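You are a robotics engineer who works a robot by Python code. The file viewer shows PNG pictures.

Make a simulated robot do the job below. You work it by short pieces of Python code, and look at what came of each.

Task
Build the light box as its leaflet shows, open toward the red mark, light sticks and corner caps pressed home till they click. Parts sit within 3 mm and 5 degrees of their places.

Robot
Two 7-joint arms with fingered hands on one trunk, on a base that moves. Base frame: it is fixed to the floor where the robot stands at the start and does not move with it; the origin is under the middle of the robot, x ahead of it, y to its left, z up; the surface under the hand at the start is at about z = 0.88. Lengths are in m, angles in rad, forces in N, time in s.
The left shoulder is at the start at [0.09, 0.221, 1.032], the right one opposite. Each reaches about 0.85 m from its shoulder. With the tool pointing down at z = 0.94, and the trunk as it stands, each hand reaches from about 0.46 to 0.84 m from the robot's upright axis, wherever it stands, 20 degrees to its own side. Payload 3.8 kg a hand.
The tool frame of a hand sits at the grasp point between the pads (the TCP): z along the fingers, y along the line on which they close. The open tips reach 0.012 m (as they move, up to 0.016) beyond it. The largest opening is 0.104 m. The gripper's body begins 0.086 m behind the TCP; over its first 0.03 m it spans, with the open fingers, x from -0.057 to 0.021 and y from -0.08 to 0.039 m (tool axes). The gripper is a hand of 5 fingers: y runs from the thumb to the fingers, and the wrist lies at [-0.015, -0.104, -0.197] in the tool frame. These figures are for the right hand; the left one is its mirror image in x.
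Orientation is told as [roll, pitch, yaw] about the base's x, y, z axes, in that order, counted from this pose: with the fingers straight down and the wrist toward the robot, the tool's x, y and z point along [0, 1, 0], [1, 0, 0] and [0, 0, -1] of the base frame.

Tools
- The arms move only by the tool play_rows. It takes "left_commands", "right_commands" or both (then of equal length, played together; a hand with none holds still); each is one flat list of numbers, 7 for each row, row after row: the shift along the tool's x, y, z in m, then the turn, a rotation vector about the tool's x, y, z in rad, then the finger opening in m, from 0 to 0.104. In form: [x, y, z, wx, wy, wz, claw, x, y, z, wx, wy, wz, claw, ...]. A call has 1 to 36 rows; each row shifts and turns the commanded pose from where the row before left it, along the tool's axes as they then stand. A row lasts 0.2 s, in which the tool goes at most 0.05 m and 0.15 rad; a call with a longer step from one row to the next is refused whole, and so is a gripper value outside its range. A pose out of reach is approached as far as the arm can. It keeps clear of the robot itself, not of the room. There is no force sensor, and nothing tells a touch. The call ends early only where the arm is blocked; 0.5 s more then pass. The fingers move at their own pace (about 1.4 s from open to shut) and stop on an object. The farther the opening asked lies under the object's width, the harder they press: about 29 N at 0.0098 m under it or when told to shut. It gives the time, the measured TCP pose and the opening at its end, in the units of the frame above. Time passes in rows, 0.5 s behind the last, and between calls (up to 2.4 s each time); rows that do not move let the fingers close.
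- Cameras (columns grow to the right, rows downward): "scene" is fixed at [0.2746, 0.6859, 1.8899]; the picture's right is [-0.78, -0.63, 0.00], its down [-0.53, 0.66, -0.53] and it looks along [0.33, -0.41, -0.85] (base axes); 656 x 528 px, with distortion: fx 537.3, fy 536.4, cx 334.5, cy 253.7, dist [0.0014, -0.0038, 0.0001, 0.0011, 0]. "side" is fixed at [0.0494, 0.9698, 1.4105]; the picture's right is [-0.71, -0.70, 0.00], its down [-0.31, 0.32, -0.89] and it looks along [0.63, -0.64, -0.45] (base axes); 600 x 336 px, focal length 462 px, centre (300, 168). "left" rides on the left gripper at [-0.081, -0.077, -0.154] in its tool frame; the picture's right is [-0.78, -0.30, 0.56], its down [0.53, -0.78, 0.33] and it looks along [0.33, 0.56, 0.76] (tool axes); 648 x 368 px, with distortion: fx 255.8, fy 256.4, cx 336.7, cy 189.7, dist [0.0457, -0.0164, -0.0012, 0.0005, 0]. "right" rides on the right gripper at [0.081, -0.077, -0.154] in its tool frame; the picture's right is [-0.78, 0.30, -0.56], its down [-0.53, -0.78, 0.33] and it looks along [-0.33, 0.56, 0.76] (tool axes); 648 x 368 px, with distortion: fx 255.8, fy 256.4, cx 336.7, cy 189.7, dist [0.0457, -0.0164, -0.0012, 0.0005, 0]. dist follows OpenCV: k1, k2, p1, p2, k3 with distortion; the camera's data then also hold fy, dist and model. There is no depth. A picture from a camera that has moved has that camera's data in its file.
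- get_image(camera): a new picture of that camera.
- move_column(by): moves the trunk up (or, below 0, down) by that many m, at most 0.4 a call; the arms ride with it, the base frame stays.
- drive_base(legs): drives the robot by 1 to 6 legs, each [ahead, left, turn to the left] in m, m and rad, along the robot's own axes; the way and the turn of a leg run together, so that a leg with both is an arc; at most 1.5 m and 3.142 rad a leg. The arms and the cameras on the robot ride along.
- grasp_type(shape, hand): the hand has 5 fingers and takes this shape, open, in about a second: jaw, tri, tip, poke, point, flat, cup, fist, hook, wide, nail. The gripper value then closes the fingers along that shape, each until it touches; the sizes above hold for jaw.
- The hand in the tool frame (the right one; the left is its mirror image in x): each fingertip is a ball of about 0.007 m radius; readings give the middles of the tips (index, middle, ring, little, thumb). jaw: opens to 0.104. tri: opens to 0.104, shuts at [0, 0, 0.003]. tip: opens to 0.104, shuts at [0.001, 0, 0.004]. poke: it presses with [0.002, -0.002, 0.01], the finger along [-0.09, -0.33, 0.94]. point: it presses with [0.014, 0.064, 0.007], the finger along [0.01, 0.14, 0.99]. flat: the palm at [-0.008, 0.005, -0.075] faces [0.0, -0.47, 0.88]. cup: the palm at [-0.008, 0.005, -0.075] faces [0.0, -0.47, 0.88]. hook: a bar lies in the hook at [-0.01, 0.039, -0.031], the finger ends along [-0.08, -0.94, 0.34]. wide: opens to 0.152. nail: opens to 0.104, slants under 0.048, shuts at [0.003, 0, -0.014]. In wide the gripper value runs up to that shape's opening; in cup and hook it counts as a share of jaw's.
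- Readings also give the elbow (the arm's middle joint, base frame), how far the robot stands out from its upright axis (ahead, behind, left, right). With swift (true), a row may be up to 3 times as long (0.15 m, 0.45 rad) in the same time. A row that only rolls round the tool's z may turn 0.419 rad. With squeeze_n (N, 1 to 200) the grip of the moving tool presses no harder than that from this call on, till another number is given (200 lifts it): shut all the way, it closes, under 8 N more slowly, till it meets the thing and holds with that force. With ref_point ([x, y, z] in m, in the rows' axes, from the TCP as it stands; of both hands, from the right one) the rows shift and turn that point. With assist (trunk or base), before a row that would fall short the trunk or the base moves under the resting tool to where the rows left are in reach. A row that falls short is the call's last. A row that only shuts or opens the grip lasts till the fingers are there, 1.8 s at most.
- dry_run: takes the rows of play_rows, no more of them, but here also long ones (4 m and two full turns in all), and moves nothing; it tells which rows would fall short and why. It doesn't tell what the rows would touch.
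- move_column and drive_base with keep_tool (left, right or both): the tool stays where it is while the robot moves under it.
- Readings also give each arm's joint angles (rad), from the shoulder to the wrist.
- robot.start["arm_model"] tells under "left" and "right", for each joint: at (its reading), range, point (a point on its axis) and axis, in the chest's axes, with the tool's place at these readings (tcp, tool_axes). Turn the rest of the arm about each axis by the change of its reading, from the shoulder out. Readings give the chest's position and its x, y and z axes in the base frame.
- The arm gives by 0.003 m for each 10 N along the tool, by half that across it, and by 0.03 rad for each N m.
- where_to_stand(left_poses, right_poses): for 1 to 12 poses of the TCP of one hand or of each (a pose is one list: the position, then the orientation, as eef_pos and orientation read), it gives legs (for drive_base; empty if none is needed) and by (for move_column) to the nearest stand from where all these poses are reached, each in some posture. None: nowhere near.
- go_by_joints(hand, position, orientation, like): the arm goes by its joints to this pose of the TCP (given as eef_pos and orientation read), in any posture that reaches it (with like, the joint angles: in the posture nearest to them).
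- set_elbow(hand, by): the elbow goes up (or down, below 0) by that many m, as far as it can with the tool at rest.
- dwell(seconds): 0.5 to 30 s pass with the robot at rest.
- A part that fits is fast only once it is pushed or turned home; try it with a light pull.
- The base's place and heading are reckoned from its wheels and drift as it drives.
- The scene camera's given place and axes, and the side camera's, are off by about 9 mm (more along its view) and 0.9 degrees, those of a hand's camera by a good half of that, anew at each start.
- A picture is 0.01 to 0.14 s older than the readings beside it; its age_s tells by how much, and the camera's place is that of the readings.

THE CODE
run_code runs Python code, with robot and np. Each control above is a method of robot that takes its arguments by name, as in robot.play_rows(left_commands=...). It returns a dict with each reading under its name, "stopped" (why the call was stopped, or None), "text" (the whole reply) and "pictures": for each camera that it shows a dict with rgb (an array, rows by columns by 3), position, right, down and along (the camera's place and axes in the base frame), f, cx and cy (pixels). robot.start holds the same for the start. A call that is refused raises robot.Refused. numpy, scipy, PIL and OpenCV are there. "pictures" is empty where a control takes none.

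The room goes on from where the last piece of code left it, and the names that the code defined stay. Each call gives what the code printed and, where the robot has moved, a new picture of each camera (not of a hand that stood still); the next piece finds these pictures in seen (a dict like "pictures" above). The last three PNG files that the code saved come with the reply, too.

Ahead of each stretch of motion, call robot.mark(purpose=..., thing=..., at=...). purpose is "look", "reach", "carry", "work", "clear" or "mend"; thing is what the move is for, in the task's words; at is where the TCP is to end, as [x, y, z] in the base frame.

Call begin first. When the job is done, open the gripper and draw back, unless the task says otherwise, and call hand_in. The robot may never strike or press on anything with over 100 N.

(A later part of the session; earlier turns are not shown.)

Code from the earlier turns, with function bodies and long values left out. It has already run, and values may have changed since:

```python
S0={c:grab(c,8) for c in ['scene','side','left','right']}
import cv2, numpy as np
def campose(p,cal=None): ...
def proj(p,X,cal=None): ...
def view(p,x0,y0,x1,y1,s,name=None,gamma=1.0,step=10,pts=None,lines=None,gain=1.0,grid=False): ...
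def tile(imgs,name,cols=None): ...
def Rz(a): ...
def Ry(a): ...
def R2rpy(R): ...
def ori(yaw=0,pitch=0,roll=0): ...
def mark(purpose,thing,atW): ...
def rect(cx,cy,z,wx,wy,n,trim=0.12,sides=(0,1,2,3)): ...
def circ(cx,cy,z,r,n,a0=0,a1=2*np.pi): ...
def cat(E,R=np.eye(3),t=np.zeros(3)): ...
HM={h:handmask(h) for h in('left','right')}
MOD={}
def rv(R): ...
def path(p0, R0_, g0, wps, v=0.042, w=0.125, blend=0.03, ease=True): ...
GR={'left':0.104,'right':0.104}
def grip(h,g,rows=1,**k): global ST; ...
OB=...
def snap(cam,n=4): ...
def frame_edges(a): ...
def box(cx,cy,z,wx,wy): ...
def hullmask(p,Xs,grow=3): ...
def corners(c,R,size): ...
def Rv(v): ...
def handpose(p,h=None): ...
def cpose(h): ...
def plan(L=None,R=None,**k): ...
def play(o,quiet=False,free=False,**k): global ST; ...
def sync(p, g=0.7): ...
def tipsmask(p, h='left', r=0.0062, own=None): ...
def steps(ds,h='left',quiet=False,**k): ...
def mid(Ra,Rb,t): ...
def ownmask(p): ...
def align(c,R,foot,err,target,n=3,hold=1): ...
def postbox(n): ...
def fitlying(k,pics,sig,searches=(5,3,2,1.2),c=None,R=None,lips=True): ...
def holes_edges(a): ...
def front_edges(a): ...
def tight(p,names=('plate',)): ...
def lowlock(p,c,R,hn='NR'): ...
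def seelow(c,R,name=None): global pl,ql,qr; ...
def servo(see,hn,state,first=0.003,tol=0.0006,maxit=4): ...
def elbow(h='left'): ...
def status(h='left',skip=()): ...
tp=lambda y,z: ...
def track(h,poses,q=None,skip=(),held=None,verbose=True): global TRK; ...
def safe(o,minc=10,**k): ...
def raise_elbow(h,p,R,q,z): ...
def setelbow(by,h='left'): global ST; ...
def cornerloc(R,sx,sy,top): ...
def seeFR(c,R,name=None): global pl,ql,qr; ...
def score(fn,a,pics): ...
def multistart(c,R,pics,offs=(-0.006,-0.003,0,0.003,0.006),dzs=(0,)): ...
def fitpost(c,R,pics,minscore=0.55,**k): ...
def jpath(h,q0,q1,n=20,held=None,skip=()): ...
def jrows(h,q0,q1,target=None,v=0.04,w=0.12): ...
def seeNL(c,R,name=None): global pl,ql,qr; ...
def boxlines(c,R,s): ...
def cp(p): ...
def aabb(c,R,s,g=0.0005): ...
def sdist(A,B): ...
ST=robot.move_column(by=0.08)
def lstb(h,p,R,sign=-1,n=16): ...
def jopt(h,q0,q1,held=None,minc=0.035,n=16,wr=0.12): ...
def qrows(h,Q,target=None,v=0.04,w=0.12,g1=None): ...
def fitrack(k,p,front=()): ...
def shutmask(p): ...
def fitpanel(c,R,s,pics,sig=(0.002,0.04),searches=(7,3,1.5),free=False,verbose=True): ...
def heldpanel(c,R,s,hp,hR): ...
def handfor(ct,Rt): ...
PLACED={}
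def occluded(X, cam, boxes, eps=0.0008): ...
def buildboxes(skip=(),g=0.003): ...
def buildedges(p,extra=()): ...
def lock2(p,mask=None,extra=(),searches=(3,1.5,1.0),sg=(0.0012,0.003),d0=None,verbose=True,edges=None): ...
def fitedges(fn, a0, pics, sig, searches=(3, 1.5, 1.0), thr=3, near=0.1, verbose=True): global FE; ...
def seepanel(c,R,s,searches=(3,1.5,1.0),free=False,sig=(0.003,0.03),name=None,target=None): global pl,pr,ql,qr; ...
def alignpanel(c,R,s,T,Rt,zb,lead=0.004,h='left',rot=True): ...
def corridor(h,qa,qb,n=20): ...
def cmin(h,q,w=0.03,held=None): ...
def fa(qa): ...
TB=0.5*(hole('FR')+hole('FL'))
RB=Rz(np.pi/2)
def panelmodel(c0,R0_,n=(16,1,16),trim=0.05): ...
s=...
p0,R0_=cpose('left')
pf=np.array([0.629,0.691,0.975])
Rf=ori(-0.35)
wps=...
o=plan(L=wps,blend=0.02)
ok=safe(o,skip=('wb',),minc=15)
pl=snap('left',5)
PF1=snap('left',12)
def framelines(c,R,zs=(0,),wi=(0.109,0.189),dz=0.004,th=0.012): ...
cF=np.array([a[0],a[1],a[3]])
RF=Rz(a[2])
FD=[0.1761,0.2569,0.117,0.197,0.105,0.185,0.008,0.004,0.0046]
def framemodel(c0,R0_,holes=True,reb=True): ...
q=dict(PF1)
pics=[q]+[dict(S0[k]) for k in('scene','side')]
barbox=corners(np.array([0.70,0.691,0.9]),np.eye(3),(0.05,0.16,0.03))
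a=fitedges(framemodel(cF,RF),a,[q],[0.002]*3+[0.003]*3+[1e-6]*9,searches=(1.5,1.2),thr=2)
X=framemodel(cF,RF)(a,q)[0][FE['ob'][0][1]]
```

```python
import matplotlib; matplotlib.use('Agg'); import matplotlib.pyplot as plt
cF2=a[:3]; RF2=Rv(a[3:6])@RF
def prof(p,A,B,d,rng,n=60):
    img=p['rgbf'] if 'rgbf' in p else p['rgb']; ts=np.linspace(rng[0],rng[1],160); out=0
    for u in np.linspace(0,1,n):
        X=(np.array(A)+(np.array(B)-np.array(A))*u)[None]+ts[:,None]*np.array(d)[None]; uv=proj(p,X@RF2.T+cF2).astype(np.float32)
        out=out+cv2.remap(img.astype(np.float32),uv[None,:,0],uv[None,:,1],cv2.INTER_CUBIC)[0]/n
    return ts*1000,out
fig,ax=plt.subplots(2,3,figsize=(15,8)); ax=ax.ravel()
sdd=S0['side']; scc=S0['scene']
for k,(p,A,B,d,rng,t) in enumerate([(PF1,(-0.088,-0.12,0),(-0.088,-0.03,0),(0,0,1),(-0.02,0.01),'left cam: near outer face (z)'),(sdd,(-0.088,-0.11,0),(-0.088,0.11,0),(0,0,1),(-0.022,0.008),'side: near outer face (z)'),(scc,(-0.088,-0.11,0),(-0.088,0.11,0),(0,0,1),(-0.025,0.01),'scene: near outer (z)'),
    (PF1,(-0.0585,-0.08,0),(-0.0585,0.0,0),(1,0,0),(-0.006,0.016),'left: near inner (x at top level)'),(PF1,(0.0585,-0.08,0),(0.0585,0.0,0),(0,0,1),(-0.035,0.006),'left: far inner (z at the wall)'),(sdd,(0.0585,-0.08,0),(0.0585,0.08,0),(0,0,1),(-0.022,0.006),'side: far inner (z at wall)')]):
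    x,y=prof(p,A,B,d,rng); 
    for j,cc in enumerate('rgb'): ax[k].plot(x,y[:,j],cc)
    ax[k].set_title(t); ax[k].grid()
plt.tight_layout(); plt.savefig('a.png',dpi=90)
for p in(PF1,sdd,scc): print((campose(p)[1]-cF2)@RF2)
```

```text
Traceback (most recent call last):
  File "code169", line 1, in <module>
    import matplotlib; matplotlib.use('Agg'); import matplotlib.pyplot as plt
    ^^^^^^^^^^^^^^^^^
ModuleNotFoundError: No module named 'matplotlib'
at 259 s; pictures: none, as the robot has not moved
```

```python
cF2=a[:3]; RF2=Rv(a[3:6])@RF
def prof(p,A,B,d,rng,n=60):
    img=p['rgbf'] if 'rgbf' in p else p['rgb']; ts=np.linspace(rng[0],rng[1],160); out=0
    for u in np.linspace(0,1,n):
        X=(np.array(A)+(np.array(B)-np.array(A))*u)[None]+ts[:,None]*np.array(d)[None]; uv=proj(p,X@RF2.T+cF2).astype(np.float32)
        out=out+cv2.remap(img.astype(np.float32),uv[None,:,0],uv[None,:,1],cv2.INTER_CUBIC)[0]/n
    return ts*1000,out
def plot(x,y,title,W=520,Hh=330,step=2):
    im=np.full((Hh,W,3),255,np.uint8); fx=lambda v:(v-x[0])/(x[-1]-x[0])*(W-20)+10; m=y.max()*1.05; fy=lambda v:Hh-20-v/m*(Hh-45)
    for g in np.arange(np.ceil(x[0]/step)*step,x[-1],step): cv2.line(im,(int(fx(g)),20),(int(fx(g)),Hh-18),(220,220,220),1); cv2.putText(im,'%d'%g,(int(fx(g))-8,Hh-5),0,0.35,(0,0,0),1,cv2.LINE_AA)
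    for j,cc in enumerate([(220,0,0),(0,160,0),(0,0,220)]): cv2.polylines(im,[np.stack([fx(x),fy(y[:,j])],1).astype(np.int32)],False,cc,1,cv2.LINE_AA)
    cv2.putText(im,title,(10,14),0,0.45,(0,0,0),1,cv2.LINE_AA); return im
sdd=S0['side']; scc=S0['scene']; ims=[]
for k,(p,A,B,d,rng,t) in enumerate([(PF1,(-0.088,-0.12,0),(-0.088,-0.03,0),(0,0,1),(-0.024,0.01),'left cam: near outer face (z)'),(sdd,(-0.088,-0.11,0),(-0.088,0.11,0),(0,0,1),(-0.022,0.008),'side: near outer face (z)'),(scc,(-0.088,-0.11,0),(-0.088,0.11,0),(0,0,1),(-0.025,0.01),'scene: near outer (z)'),
    (PF1,(-0.0585,-0.08,0),(-0.0585,0.0,0),(1,0,0),(-0.006,0.016),'left: near inner (x at top level)'),(PF1,(0.0585,-0.08,0),(0.0585,0.0,0),(0,0,1),(-0.035,0.006),'left: far inner (z at the wall)'),(sdd,(0.0585,-0.08,0),(0.0585,0.08,0),(0,0,1),(-0.022,0.006),'side: far inner (z at wall)')]):
    ims.append(plot(*prof(p,A,B,d,rng),t))
tile(ims,'a.png',cols=3)
for p in(PF1,sdd,scc): print((campose(p)[1]-cF2)@RF2)
```

```text
[-0.1386 -0.0822  0.2279]
[-0.8673  0.2658  0.4978]
[-0.5862  0.0418  0.9844]
at 259 s; pictures: a.png
```

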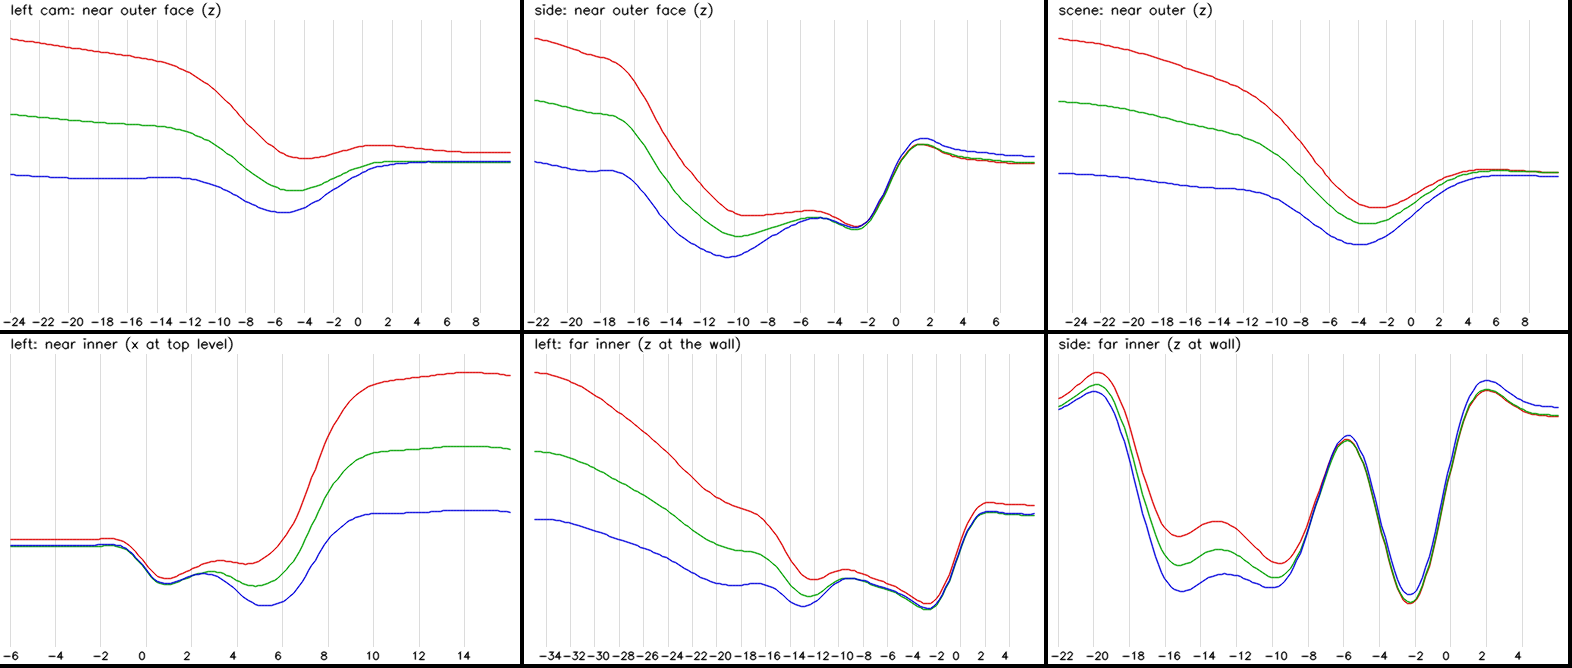

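```python
FD=[0.1765,0.2568,0.117,0.197,0.105,0.185,0.008,0.004,0.0046]
def framemodel(c0,R0_,holes=True,reb=True,inner=False):
    def fn(a,p):
        ow,ol,rw,rl,iw,il,th,dz,hr=a[6:15]; R=Rv(a[3:6])@R0_; v=(campose(p)[1]-c0)@R0_; E=[]; up=v[2]>0.0
        for side,(ax,sg) in enumerate(((1,-1),(0,1),(1,1),(0,-1))):
            n=22 if ax==0 else 16; ho=(FD[0],FD[1])[ax]/2; hi=(FD[4],FD[5])[ax]/2; hb=(FD[2],FD[3])[ax]/2
            out=sg*v[ax]>ho; inn=sg*v[ax]<hi
            E+=rect(0,0,(-th if out else 0) if up else (0 if out else -th),ow,ol,n,0.03,(side,))
            if up:
                hidden=(sg*v[ax]-hb)/max(v[2],1e-3)*FD[7]>(hb-hi)
                if hidden: E+=rect(0,0,0,rw,rl,n,0.05,(side,))
                elif inner: E+=rect(0,0,-th if inn else -dz,iw,il,n,0.05,(side,))
                if reb and not hidden: E+=rect(0,0,0,rw,rl,n,0.05,(side,))
        if holes and up:
            for i in(-1,1):
                for j in(-1,1): E+=circ(i*0.0751,j*0.1151,0,hr,12)
        return cat(E,R,a[:3])
    return fn
def fitframe(c,R,pics,sig=(0.002,0.003),searches=(2,1.2),name=None,**k):
    fn=framemodel(c,R,**k); a=fitedges(fn,[*c,0,0,0,*FD],pics,[sig[0]]*3+[sig[1]]*3+[1e-6]*9,searches=searches,thr=2)
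    if name:
        ims=[]
        for q,(p_,I,U,N) in zip(pics,FE['ob']):
            X=fn(a,q)[0][I]; uv=proj(q,X); lo=uv.min(0)-20; hi=uv.max(0)+20; ims.append(view(q,*lo,*hi,min(6,900/(hi-lo).max()),gamma=0.6,gain=1.5,pts=list(X)+list(q.get('lk',[])),step=20))
        tile(ims,name)
    return a[:3],Rv(a[3:6])@R
cF,RF=fitframe(cF2,Rz(-0.004),[q]); print(np.degrees(rv(RF)))
yawF=np.arctan2(RF[1,0],RF[0,0]); Rg=Ry(np.radians(2.6))@ori(np.degrees(yawF))
rail=cF+RF@np.array([-0.0703,0,0]); pg=np.array([rail[0]+0.0012,rail[1],rail[2]-0.0047+0.0038]); print(pg)
mark('reach','black frame',pg)
o=plan(L=[(pg+[0,0,0.025],Rg,0.05,0.03),(pg+[0,0,0.002],Rg,0.05,0.012)])
if safe(o,skip=('tray','table','dif')): play(o)
pl=snap('left',6); q=dict(pl); q['mask']=HM['left']|hullmask(q,tipsmask(q,r=0.009),2)
cF3,RF3=fitframe(cF,RF,[q],searches=(3,2,1.2),name='a.png'); hp,hR=handpose(pl)
print('tips in frame axes',np.round((np.array(ST['left_fingertips'])@hR.T+hp-cF3)@RF3*1000,1).tolist())
```

```text
fit [699.1 691.4 903.7   1.3  -2.3   0.2 176.5 256.8 117.  197.  105.  185.    8.    4.    4.6] sd [0.1 0.1 0.3 2.  2.3 1.  0.  0.  0.  0.  0.  0.  0.  0.  0. ] n [116] med [0.12]
[ 0.0762 -0.1339 -0.2175]
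[0.63   0.6916 0.9026]
left n 5 bad [] margin 0.45 end q [ 1.74  1.68 -2.11  1.3   1.73 -0.56 -0.1 ] elbow [0.23 0.66 1.23] zmin 1.23 clear [(47, 'knob', 29, 4), (49, 'knob', 29, 3), (53, 'knob', 30, 2)]
dry 5 rows: every row is in reach
left miss mm [ 1.2  0.2 -0.3] deg [ 0.07  0.15 -0.22] w 50.0 q [ 1.71  1.68 -2.08  1.3   1.74 -0.56 -0.1 ] t 260.5
fit [699.1 690.4 903.1   0.8  -1.3  -2.8 176.5 256.8 117.  197.  105.  185.    8.    4.    4.6] sd [0.1 0.1 0.1 1.5 1.4 0.8 0.  0.  0.  0.  0.  0.  0.  0.  0. ] n [121] med [0.14]
tips in frame axes [[-37.1, -8.8, -4.2], [-35.4, 7.7, -4.5], [-73.6, 25.6, 56.1], [-75.1, 36.4, 64.1], [-102.9, 0.5, -0.5]]
at 260 s; pictures: scene, left, side, a.png
```

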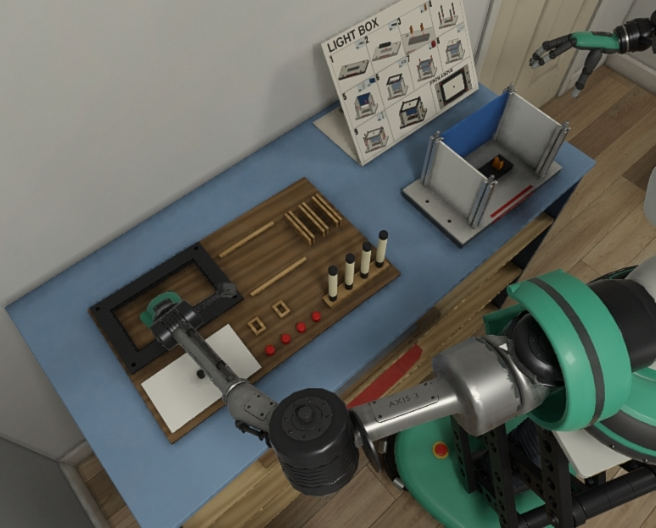

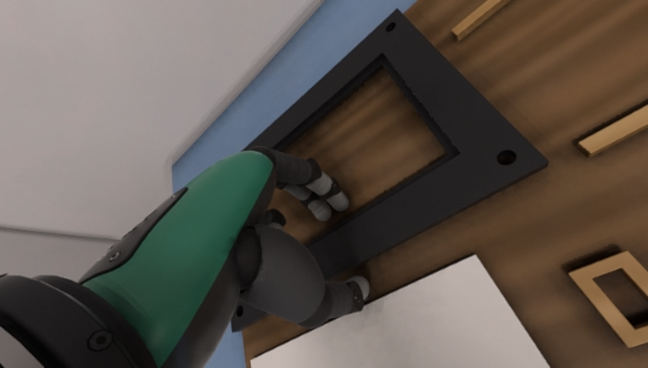

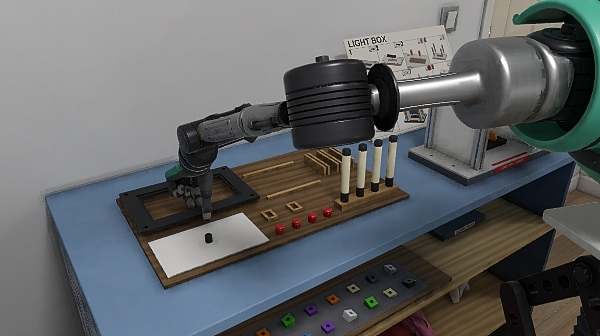

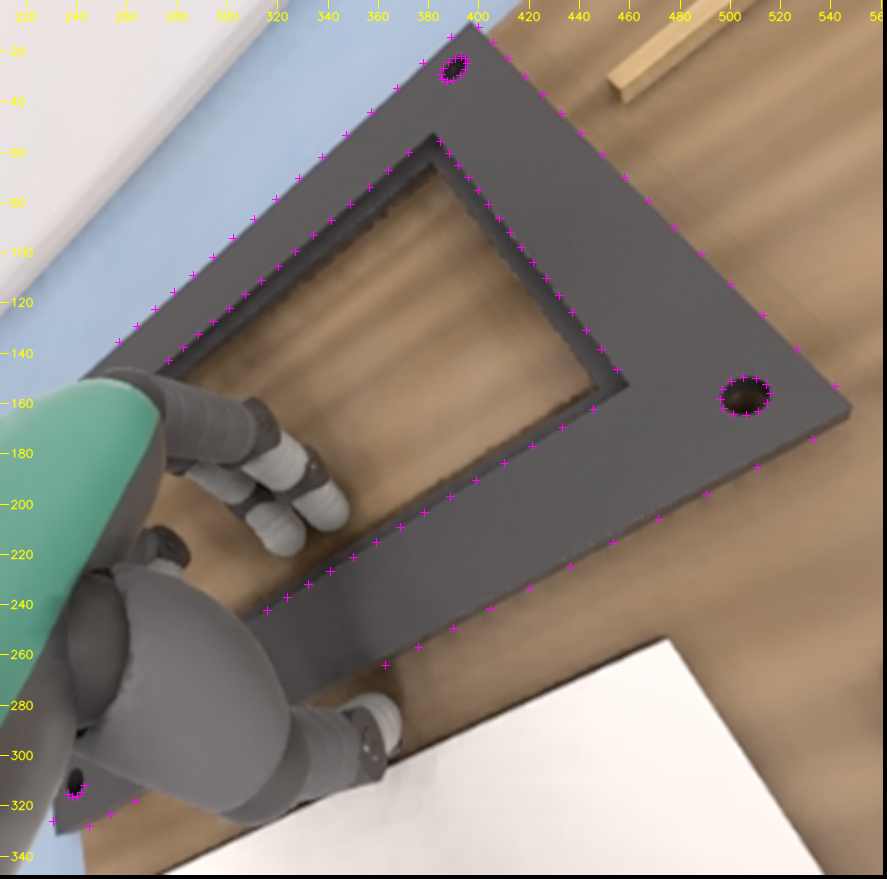

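```python
steps([(-0.0003,0.0003,-0.0022)])
grip('left',0.0,squeeze_n=20)
pl=snap('left',6); q=dict(pl); q['mask']=ownmask(q)|hullmask(q,tipsmask(q,r=0.009),2)
cF3,RF3=fitframe(cF3,RF3,[q],sig=(0.002,0.02),searches=(3,2,1.2),name='a.png'); hp,hR=handpose(pl); print(np.degrees(rv(RF3)))
print('tips in frame axes',np.round((np.array(ST['left_fingertips'])@hR.T+hp-cF3)@RF3*1000,1).tolist())
```

```text
steps read [-2.5 -0.3 -2.4] off [-1.  -0.4 -0.5] [-0.05  0.09 -0.27] w 0.0496
grip 0.0286 [[-0.0088, 0.0196, 0.0043], [0.0097, 0.0209, 0.0035], [0.0254, -0.0072, -0.0583], [0.0364, -0.0074, -0.0637], [0.0003, -0.0242, 0.0028]] None
fit [697.4 690.7 904.1  -0.5  -0.4  -3.  176.5 256.8 117.  197.  105.  185.    8.    4.    4.6] sd [0.1 0.1 0.1 1.8 1.6 0.9 0.  0.  0.  0.  0.  0.  0.  0.  0. ] n [120] med [0.13]
[ 0.0914 -0.2325 -0.5466]
tips in frame axes [[-49.6, -9.0, -6.1], [-48.3, 9.5, -5.4], [-73.4, 25.2, 57.7], [-73.4, 36.2, 63.1], [-93.3, 0.0, -2.5]]
at 262 s; pictures: scene, left, side, a.png
```

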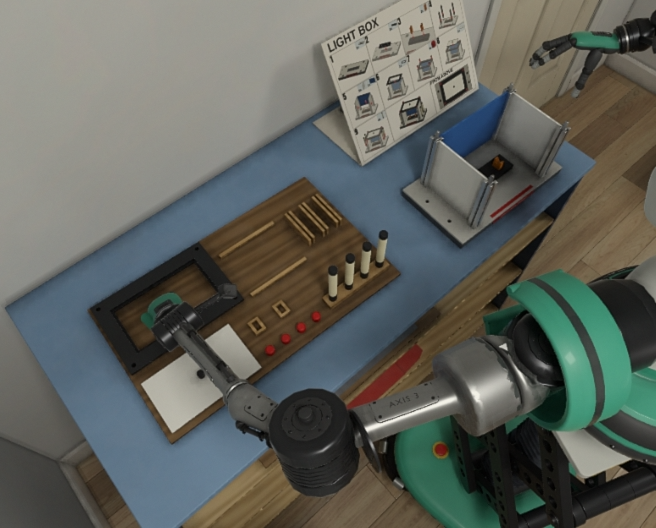

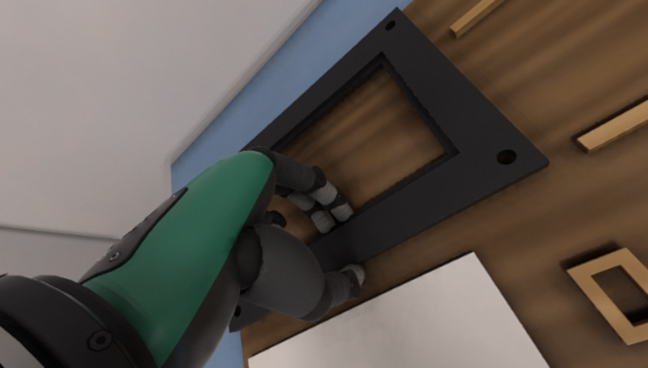

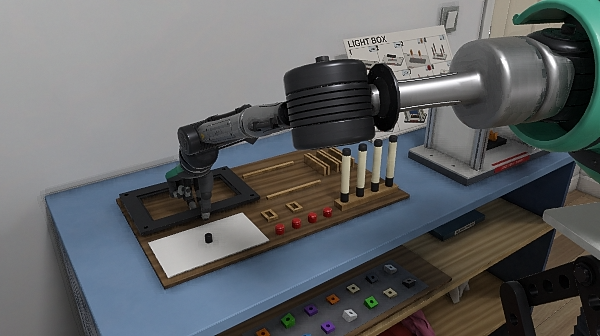

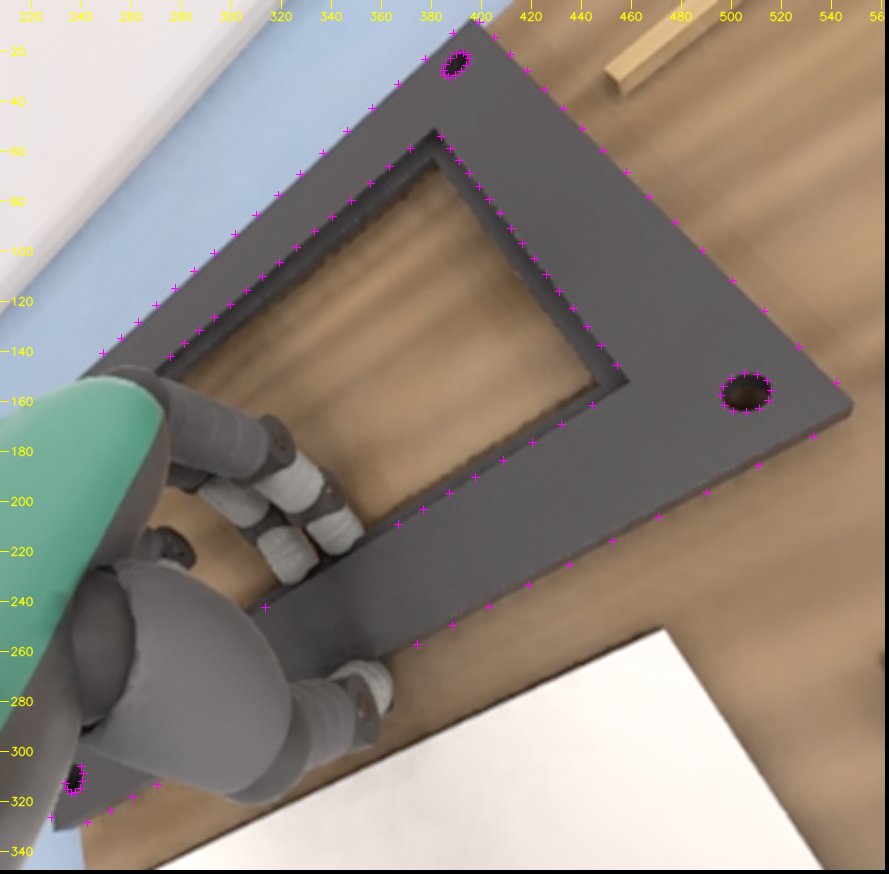

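```python
def inhand(c,R,hp,hR): return (hR.T@(c-hp),hR.T@R)
INH=inhand(cF3,RF3,hp,hR); INH0=INH
mark('carry','black frame',(0.444,-0.048,1.062))
p0,R0_=cpose('left')
play({'left':[(p0+[0,0,z],Ry(np.radians(-a_))@R0_,0.0) for z,a_ in((0.002,0.8),(0.006,1.8),(0.012,2.6),(0.018,3),(0.022,3))]})
pl=snap('left',5); hp,hR=handpose(pl); q=dict(pl); q['mask']=ownmask(q)|hullmask(q,tipsmask(q,r=0.009),2)
c=hp+hR@INH[0]; R=hR@INH[1]
view(pl,200,0,600,350,3,'b.png',gamma=0.6,gain=1.5,step=20,lines=framelines(c,R)[:2]); print(ST['left_fingertips'])
```

```text
left miss mm [-1.  -0.7 -0.7] deg [ 0.34 -0.   -0.27] w 26.1 q [ 1.71  1.74 -2.02  1.38  1.67 -0.56 -0.07] t 263.8
[[-0.0086, 0.0207, 0.0054], [0.0084, 0.0221, 0.0038], [0.0253, -0.0038, -0.0656], [0.0365, -0.0056, -0.0714], [0.0015, -0.0224, 0.0032]]
at 264 s; pictures: scene, left, side, b.png
```

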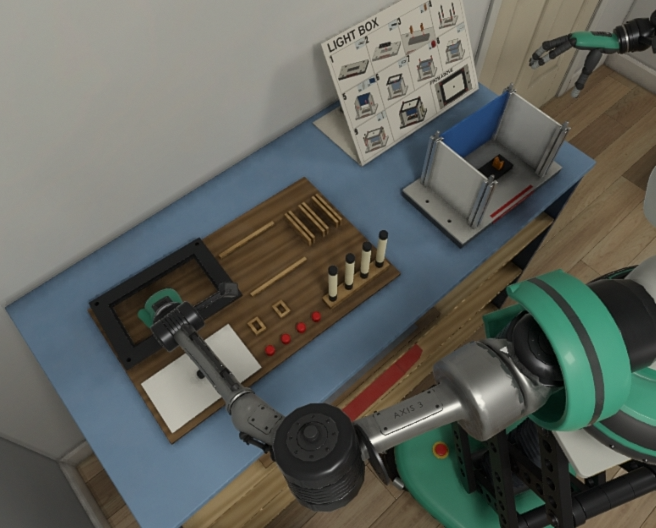

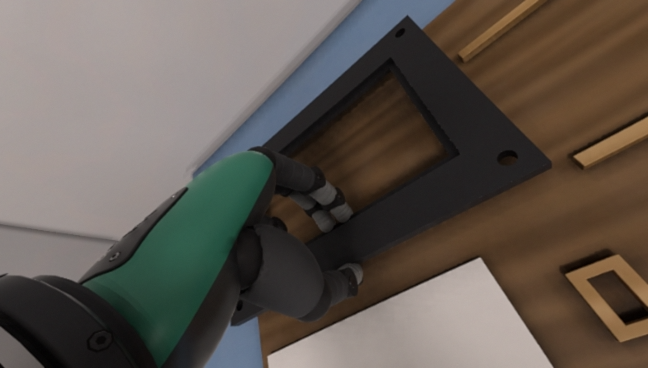

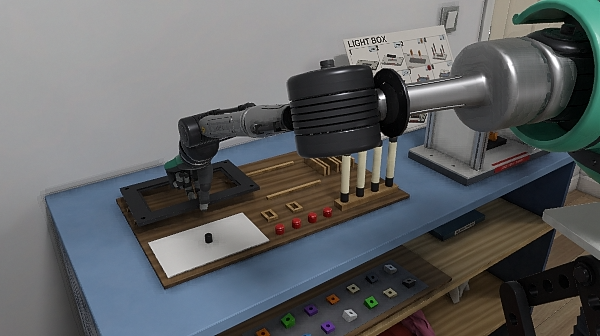

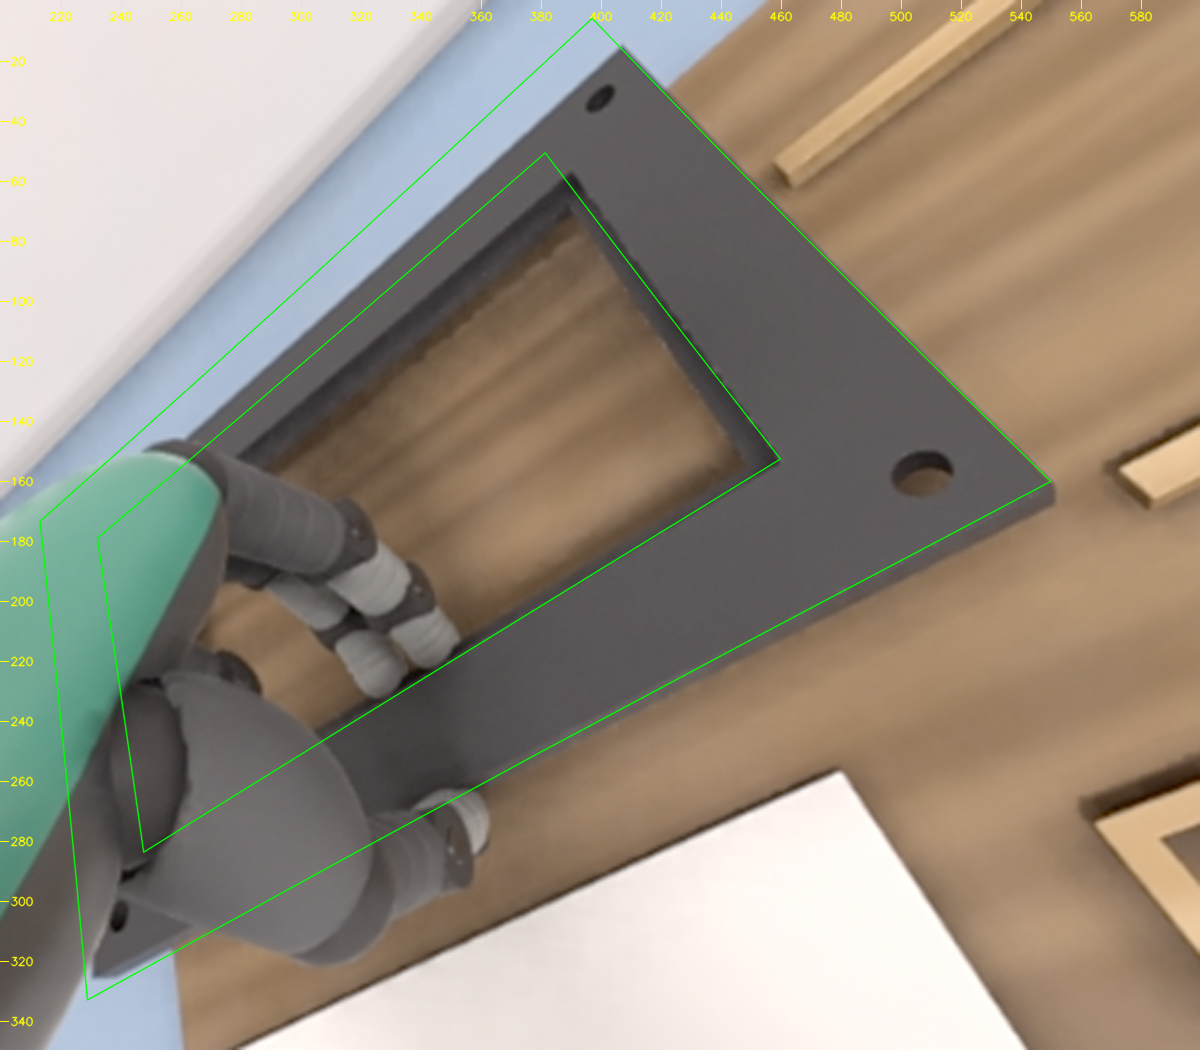

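```python
def multiframe(c,R,pics,piv,angs,name=None,ax=(0,1,0)):
    res=[]
    for an in angs:
        dR=Rv(R@np.array(ax,float)*np.radians(an)); c1=piv+dR@(c-piv); R1=dR@R; fn=framemodel(c1,R1)
        a=fitedges(fn,[*c1,0,0,0,*FD],pics,[0.003]*3+[0.03]*3+[1e-6]*9,searches=(4,2.5,1.2),thr=2,verbose=False); res.append((FE['score'],a[:3],Rv(a[3:6])@R1))
    print([round(r[0]) for r in res]); _,c1,R1=max(res,key=lambda r:r[0]); return fitframe(c1,R1,pics,sig=(0.002,0.02),name=name)
c2,R2=multiframe(c,R,[q],hp,(3,5,7,9),name='a.png')
def report(c2,R2,hp,hR):
    I2=inhand(c2,R2,hp,hR); print('frame rot',np.round(np.degrees(rv(R2)),2),'in-hand change',np.round(np.degrees(rv(I2[1]@INH0[1].T)),2),'tips',np.round((np.array(ST['left_fingertips'])[[0,1,4]]@hR.T+hp-c2)@R2*1000,1).tolist()); return I2
INH=report(c2,R2,hp,hR); print('far edge z',(c2+R2@[0.088,0,-0.008])[2])
```

```text
[94, 94, 93, 45]
fit [700.4 689.5 922.2  -0.2  -0.1  -0.1 176.5 256.8 117.  197.  105.  185.    8.    4.    4.6] sd [0.1 0.1 0.2 1.6 1.7 0.9 0.  0.  0.  0.  0.  0.  0.  0.  0. ] n [115] med [0.13]
frame rot [-1.29  2.18 -2.44] in-hand change [ 5.27 -1.55  1.82] tips [[-49.4, -8.4, -5.0], [-48.6, 8.6, -2.9], [-92.8, 0.3, -4.4]]
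far edge z 0.9108630865038765
at 264 s; pictures: a.png
```

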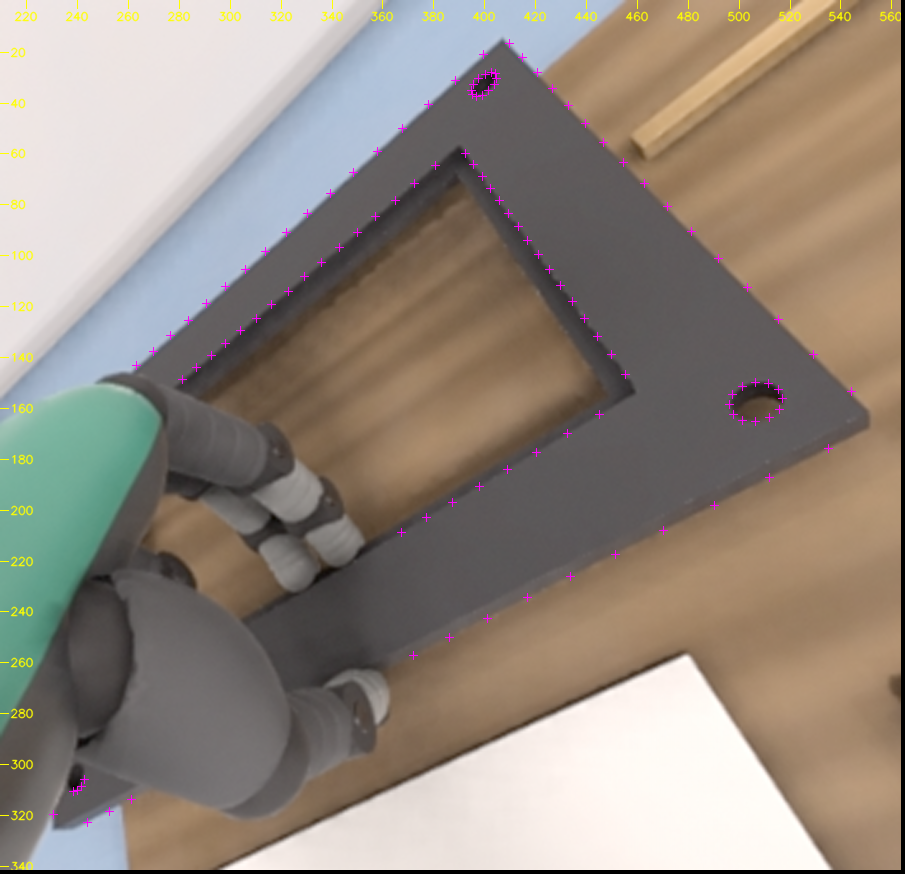

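```python
ST=robot.dwell(seconds=1.0)
pl=snap('left',5); hp,hR=handpose(pl); q=dict(pl); q['mask']=ownmask(q)|hullmask(q,tipsmask(q,r=0.009),2)
c2,R2=multiframe(hp+hR@INH[0],hR@INH[1],[q],hp,(0,2,4)); INH=report(c2,R2,hp,hR); print(ST['time_s'],ST['left_fingertips'])
```

```text
[96, 96, 47]
fit [700.1 689.7 921.6  -0.   -0.    0.  176.5 256.8 117.  197.  105.  185.    8.    4.    4.6] sd [0.1 0.1 0.2 1.6 1.8 0.9 0.  0.  0.  0.  0.  0.  0.  0.  0. ] n [115] med [0.12]
frame rot [-0.91  2.22 -2.39] in-hand change [ 5.31 -1.17  1.8 ] tips [[-49.4, -8.4, -4.8], [-48.6, 8.6, -2.8], [-92.8, 0.3, -4.3]]
264.8 [[-0.0086, 0.0207, 0.0054], [0.0084, 0.0221, 0.0038], [0.0253, -0.0038, -0.0656], [0.0365, -0.0056, -0.0714], [0.0015, -0.0224, 0.0032]]
at 265 s; pictures: scene, side
```

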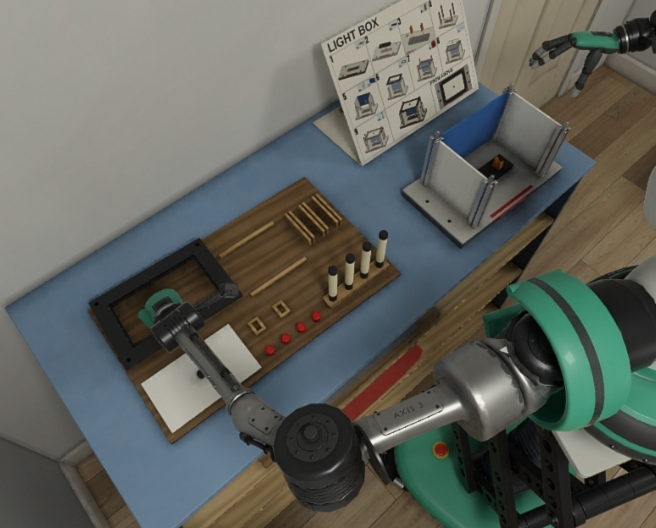

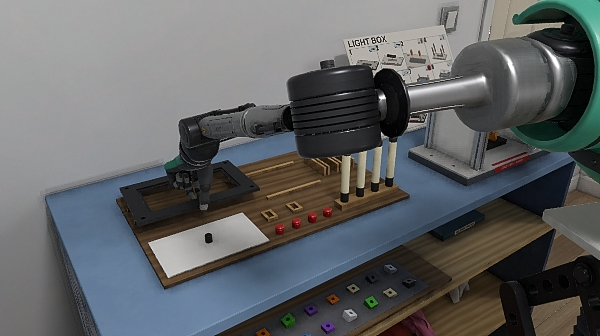

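```python
def gentle(h,wps,v=0.04,w=0.1,ramp=3,blend=0.05):
    p0,R0_=cpose(h); k=8; d=path(p0,R0_,GR[h],wps,v=v/k,w=w/k,blend=blend,ease=False); d=[(p0,R0_,GR[h])]+d; N=len(d)-1
    n=int(np.ceil(N/k+ramp)); wt=np.minimum(1,np.minimum(np.arange(1,n+1),np.arange(n,0,-1))/(ramp+1)); t=np.cumsum(wt)/wt.sum()*N; out=[]
    for u in t:
        i=min(int(u),N-1); f=u-i; out.append((d[i][0]*(1-f)+d[i+1][0]*f,mid(d[i][1],d[i+1][1],min(1,f)),d[i][2]*(1-f)+d[i+1][2]*f))
    return {h:out}
def heldframe(c,R,hp,hR):
    X=np.concatenate([np.linspace(a_,b_,20) for a_,b_ in zip(box(0,0,-0.004,0.170,0.25)[:-1],box(0,0,-0.004,0.170,0.25)[1:])]); X=(X@R.T+c-hp)@hR; return [(*x,0.004) for x in X]
H=heldframe(c2,R2,hp,hR); CB=np.array([0.514,-0.048,0.0])
pt,Rt=handfor(np.array([0.514,-0.048,1.097]),Ry(np.radians(-0.7))); print(pt,np.degrees(R2rpy(Rt)))
p0,R0_=cpose('left')
o=gentle('left',[((0.615,0.66,1.02),Rt),((0.57,0.52,1.105),Rt),((0.46,0.12,1.115),Rt),(pt+[0,0.03,0.008],Rt),(pt,Rt)],v=0.038)
if safe(o,held=H,minc=8,skip=('tray','table','dif')):
    play(o,free=True); status()
    pl=snap('left',4); pr=snap('right',4); hp,hR=handpose(pl); c=hp+hR@INH[0]; R=hR@INH[1]
    view(pl,200,0,600,350,3,'a.png',gamma=0.6,gain=1.3,step=20,lines=framelines(c,R)[:2]); view(pr,0,0,340,300,3.5,'b.png',gamma=0.7,step=20,lines=framelines(c,R)[:2])
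```

```text
[ 0.4434 -0.0486  1.096 ] [ 1.1117 -3.2394  1.8134]
left n 26 bad [] margin 0.07 end q [ 1.75  0.07 -1.59  1.64  1.04 -1.81  1.86] elbow [0.41 0.28 1.29] zmin 1.23 clear [(13, 'pNL', 59, 25, 'held'), (15, 'pNL', 61, 24, 'held'), (19, 'pNL', 63, 23, 'held')]
dry 26 rows: every row is in reach
left miss mm [-4.7  0.3 -2.7] deg [ 0.21 -0.25 -0.23] w 0.0 q [ 1.82  0.06 -1.66  1.66  1.11 -1.76  1.91] t 270.6
elbow [0.404 0.277 1.307] q [ 1.82  0.06 -1.66  1.66  1.11 -1.76  1.91] clear [(67, 'pNL', 25), (70, 'rh', 4), (85, 'wl', 25), (89, 'pNR', 10)]
at 271 s; pictures: scene, left, side, a.png, b.png
```

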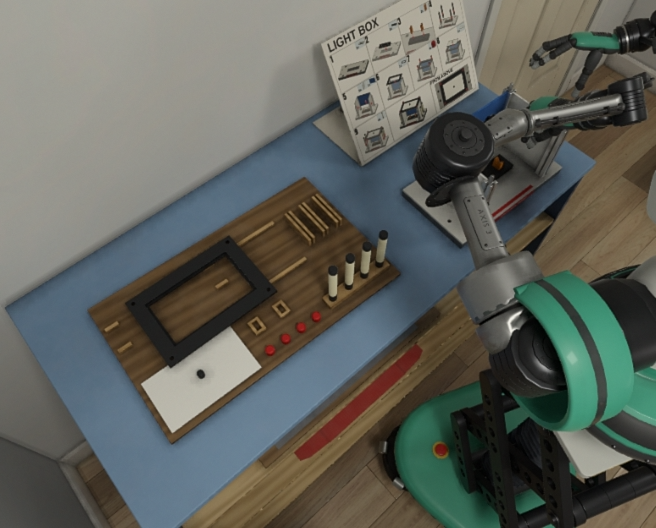

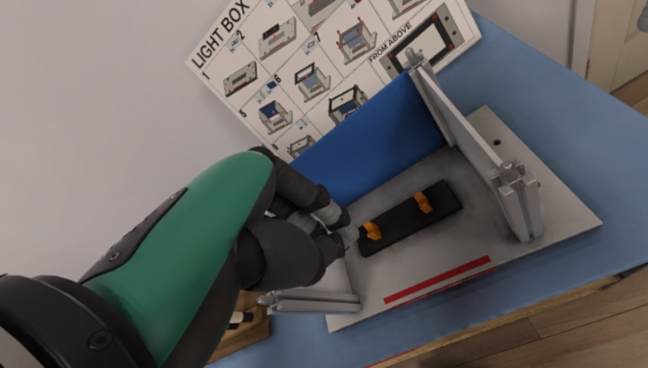

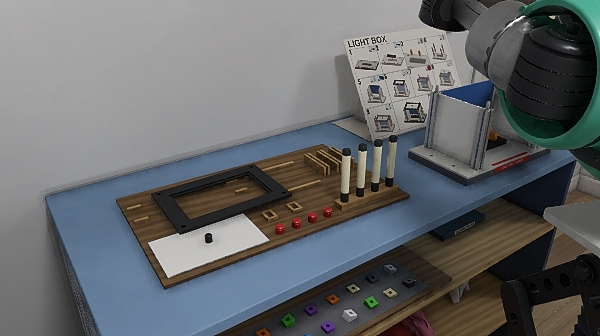

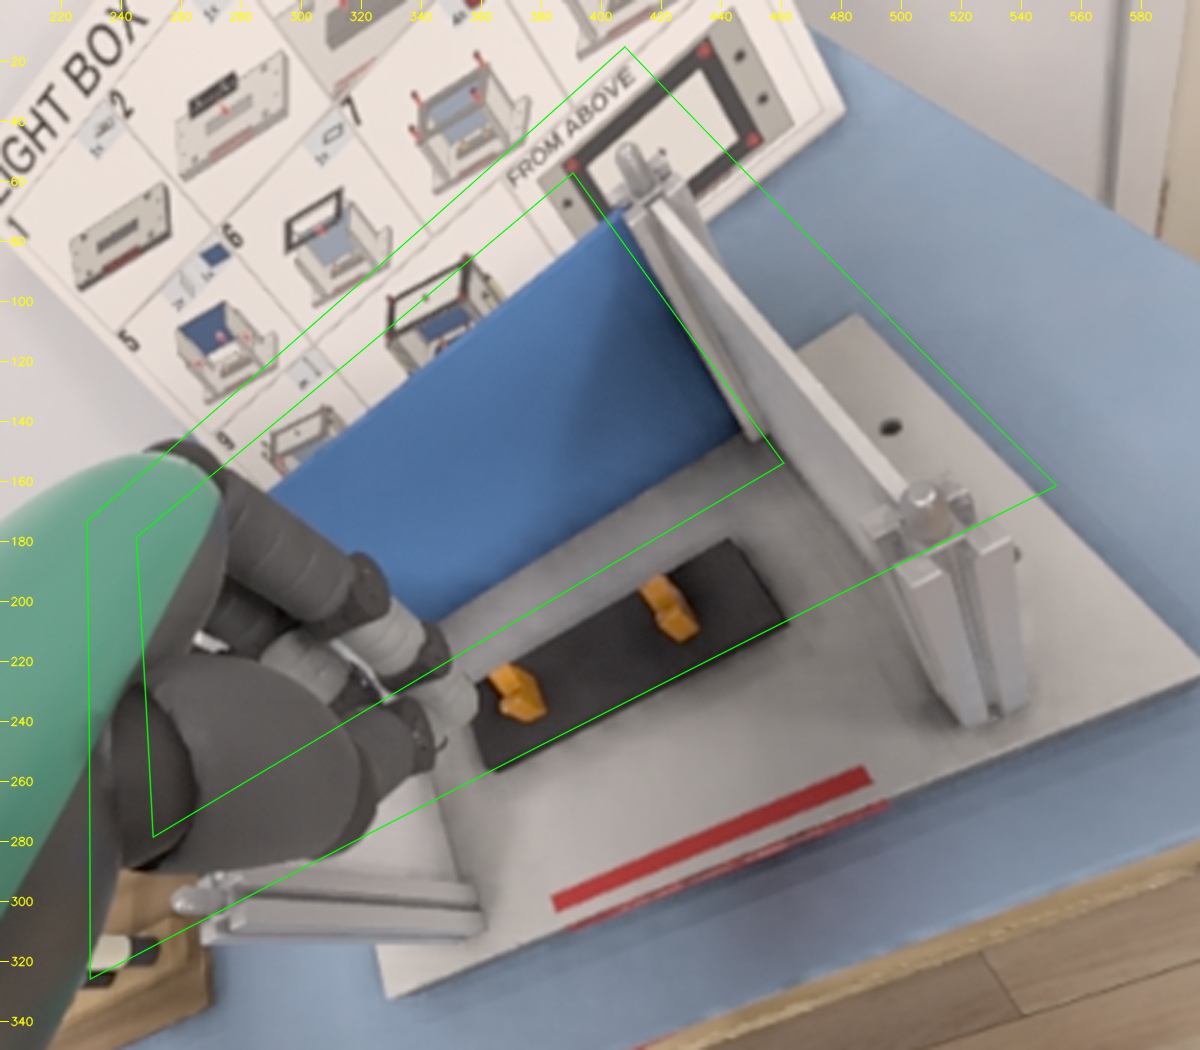

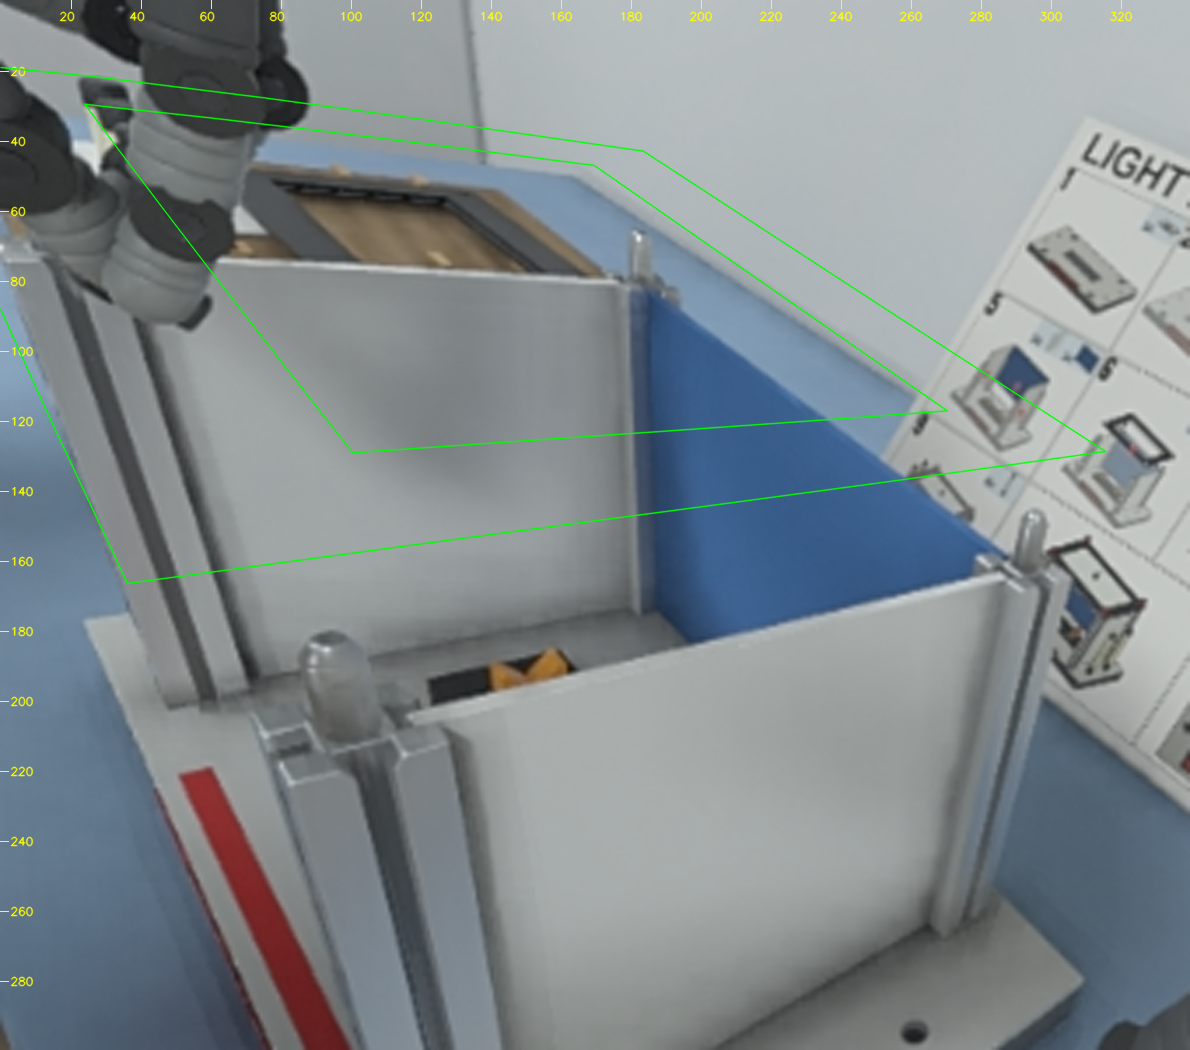

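```python
sc=snap('scene',8); sd=snap('side',8); pr=snap('right',5); PBOX_L=snap('left',6)
uv_sc={'NL':(171,361),'NR':(271,290),'FR':(229,240),'FL':(132,304)}
tile([view(sc,110,220,300,400,5,gamma=0.6,gain=1.2,step=20),view(S0['scene'],110,220,300,400,5,gamma=0.6,gain=1.2,step=20)],'a.png')
view(sd,130,150,330,260,7,'b.png',gamma=0.6,gain=1.2)
```

```text
at 271 s; pictures: a.png, b.png
```

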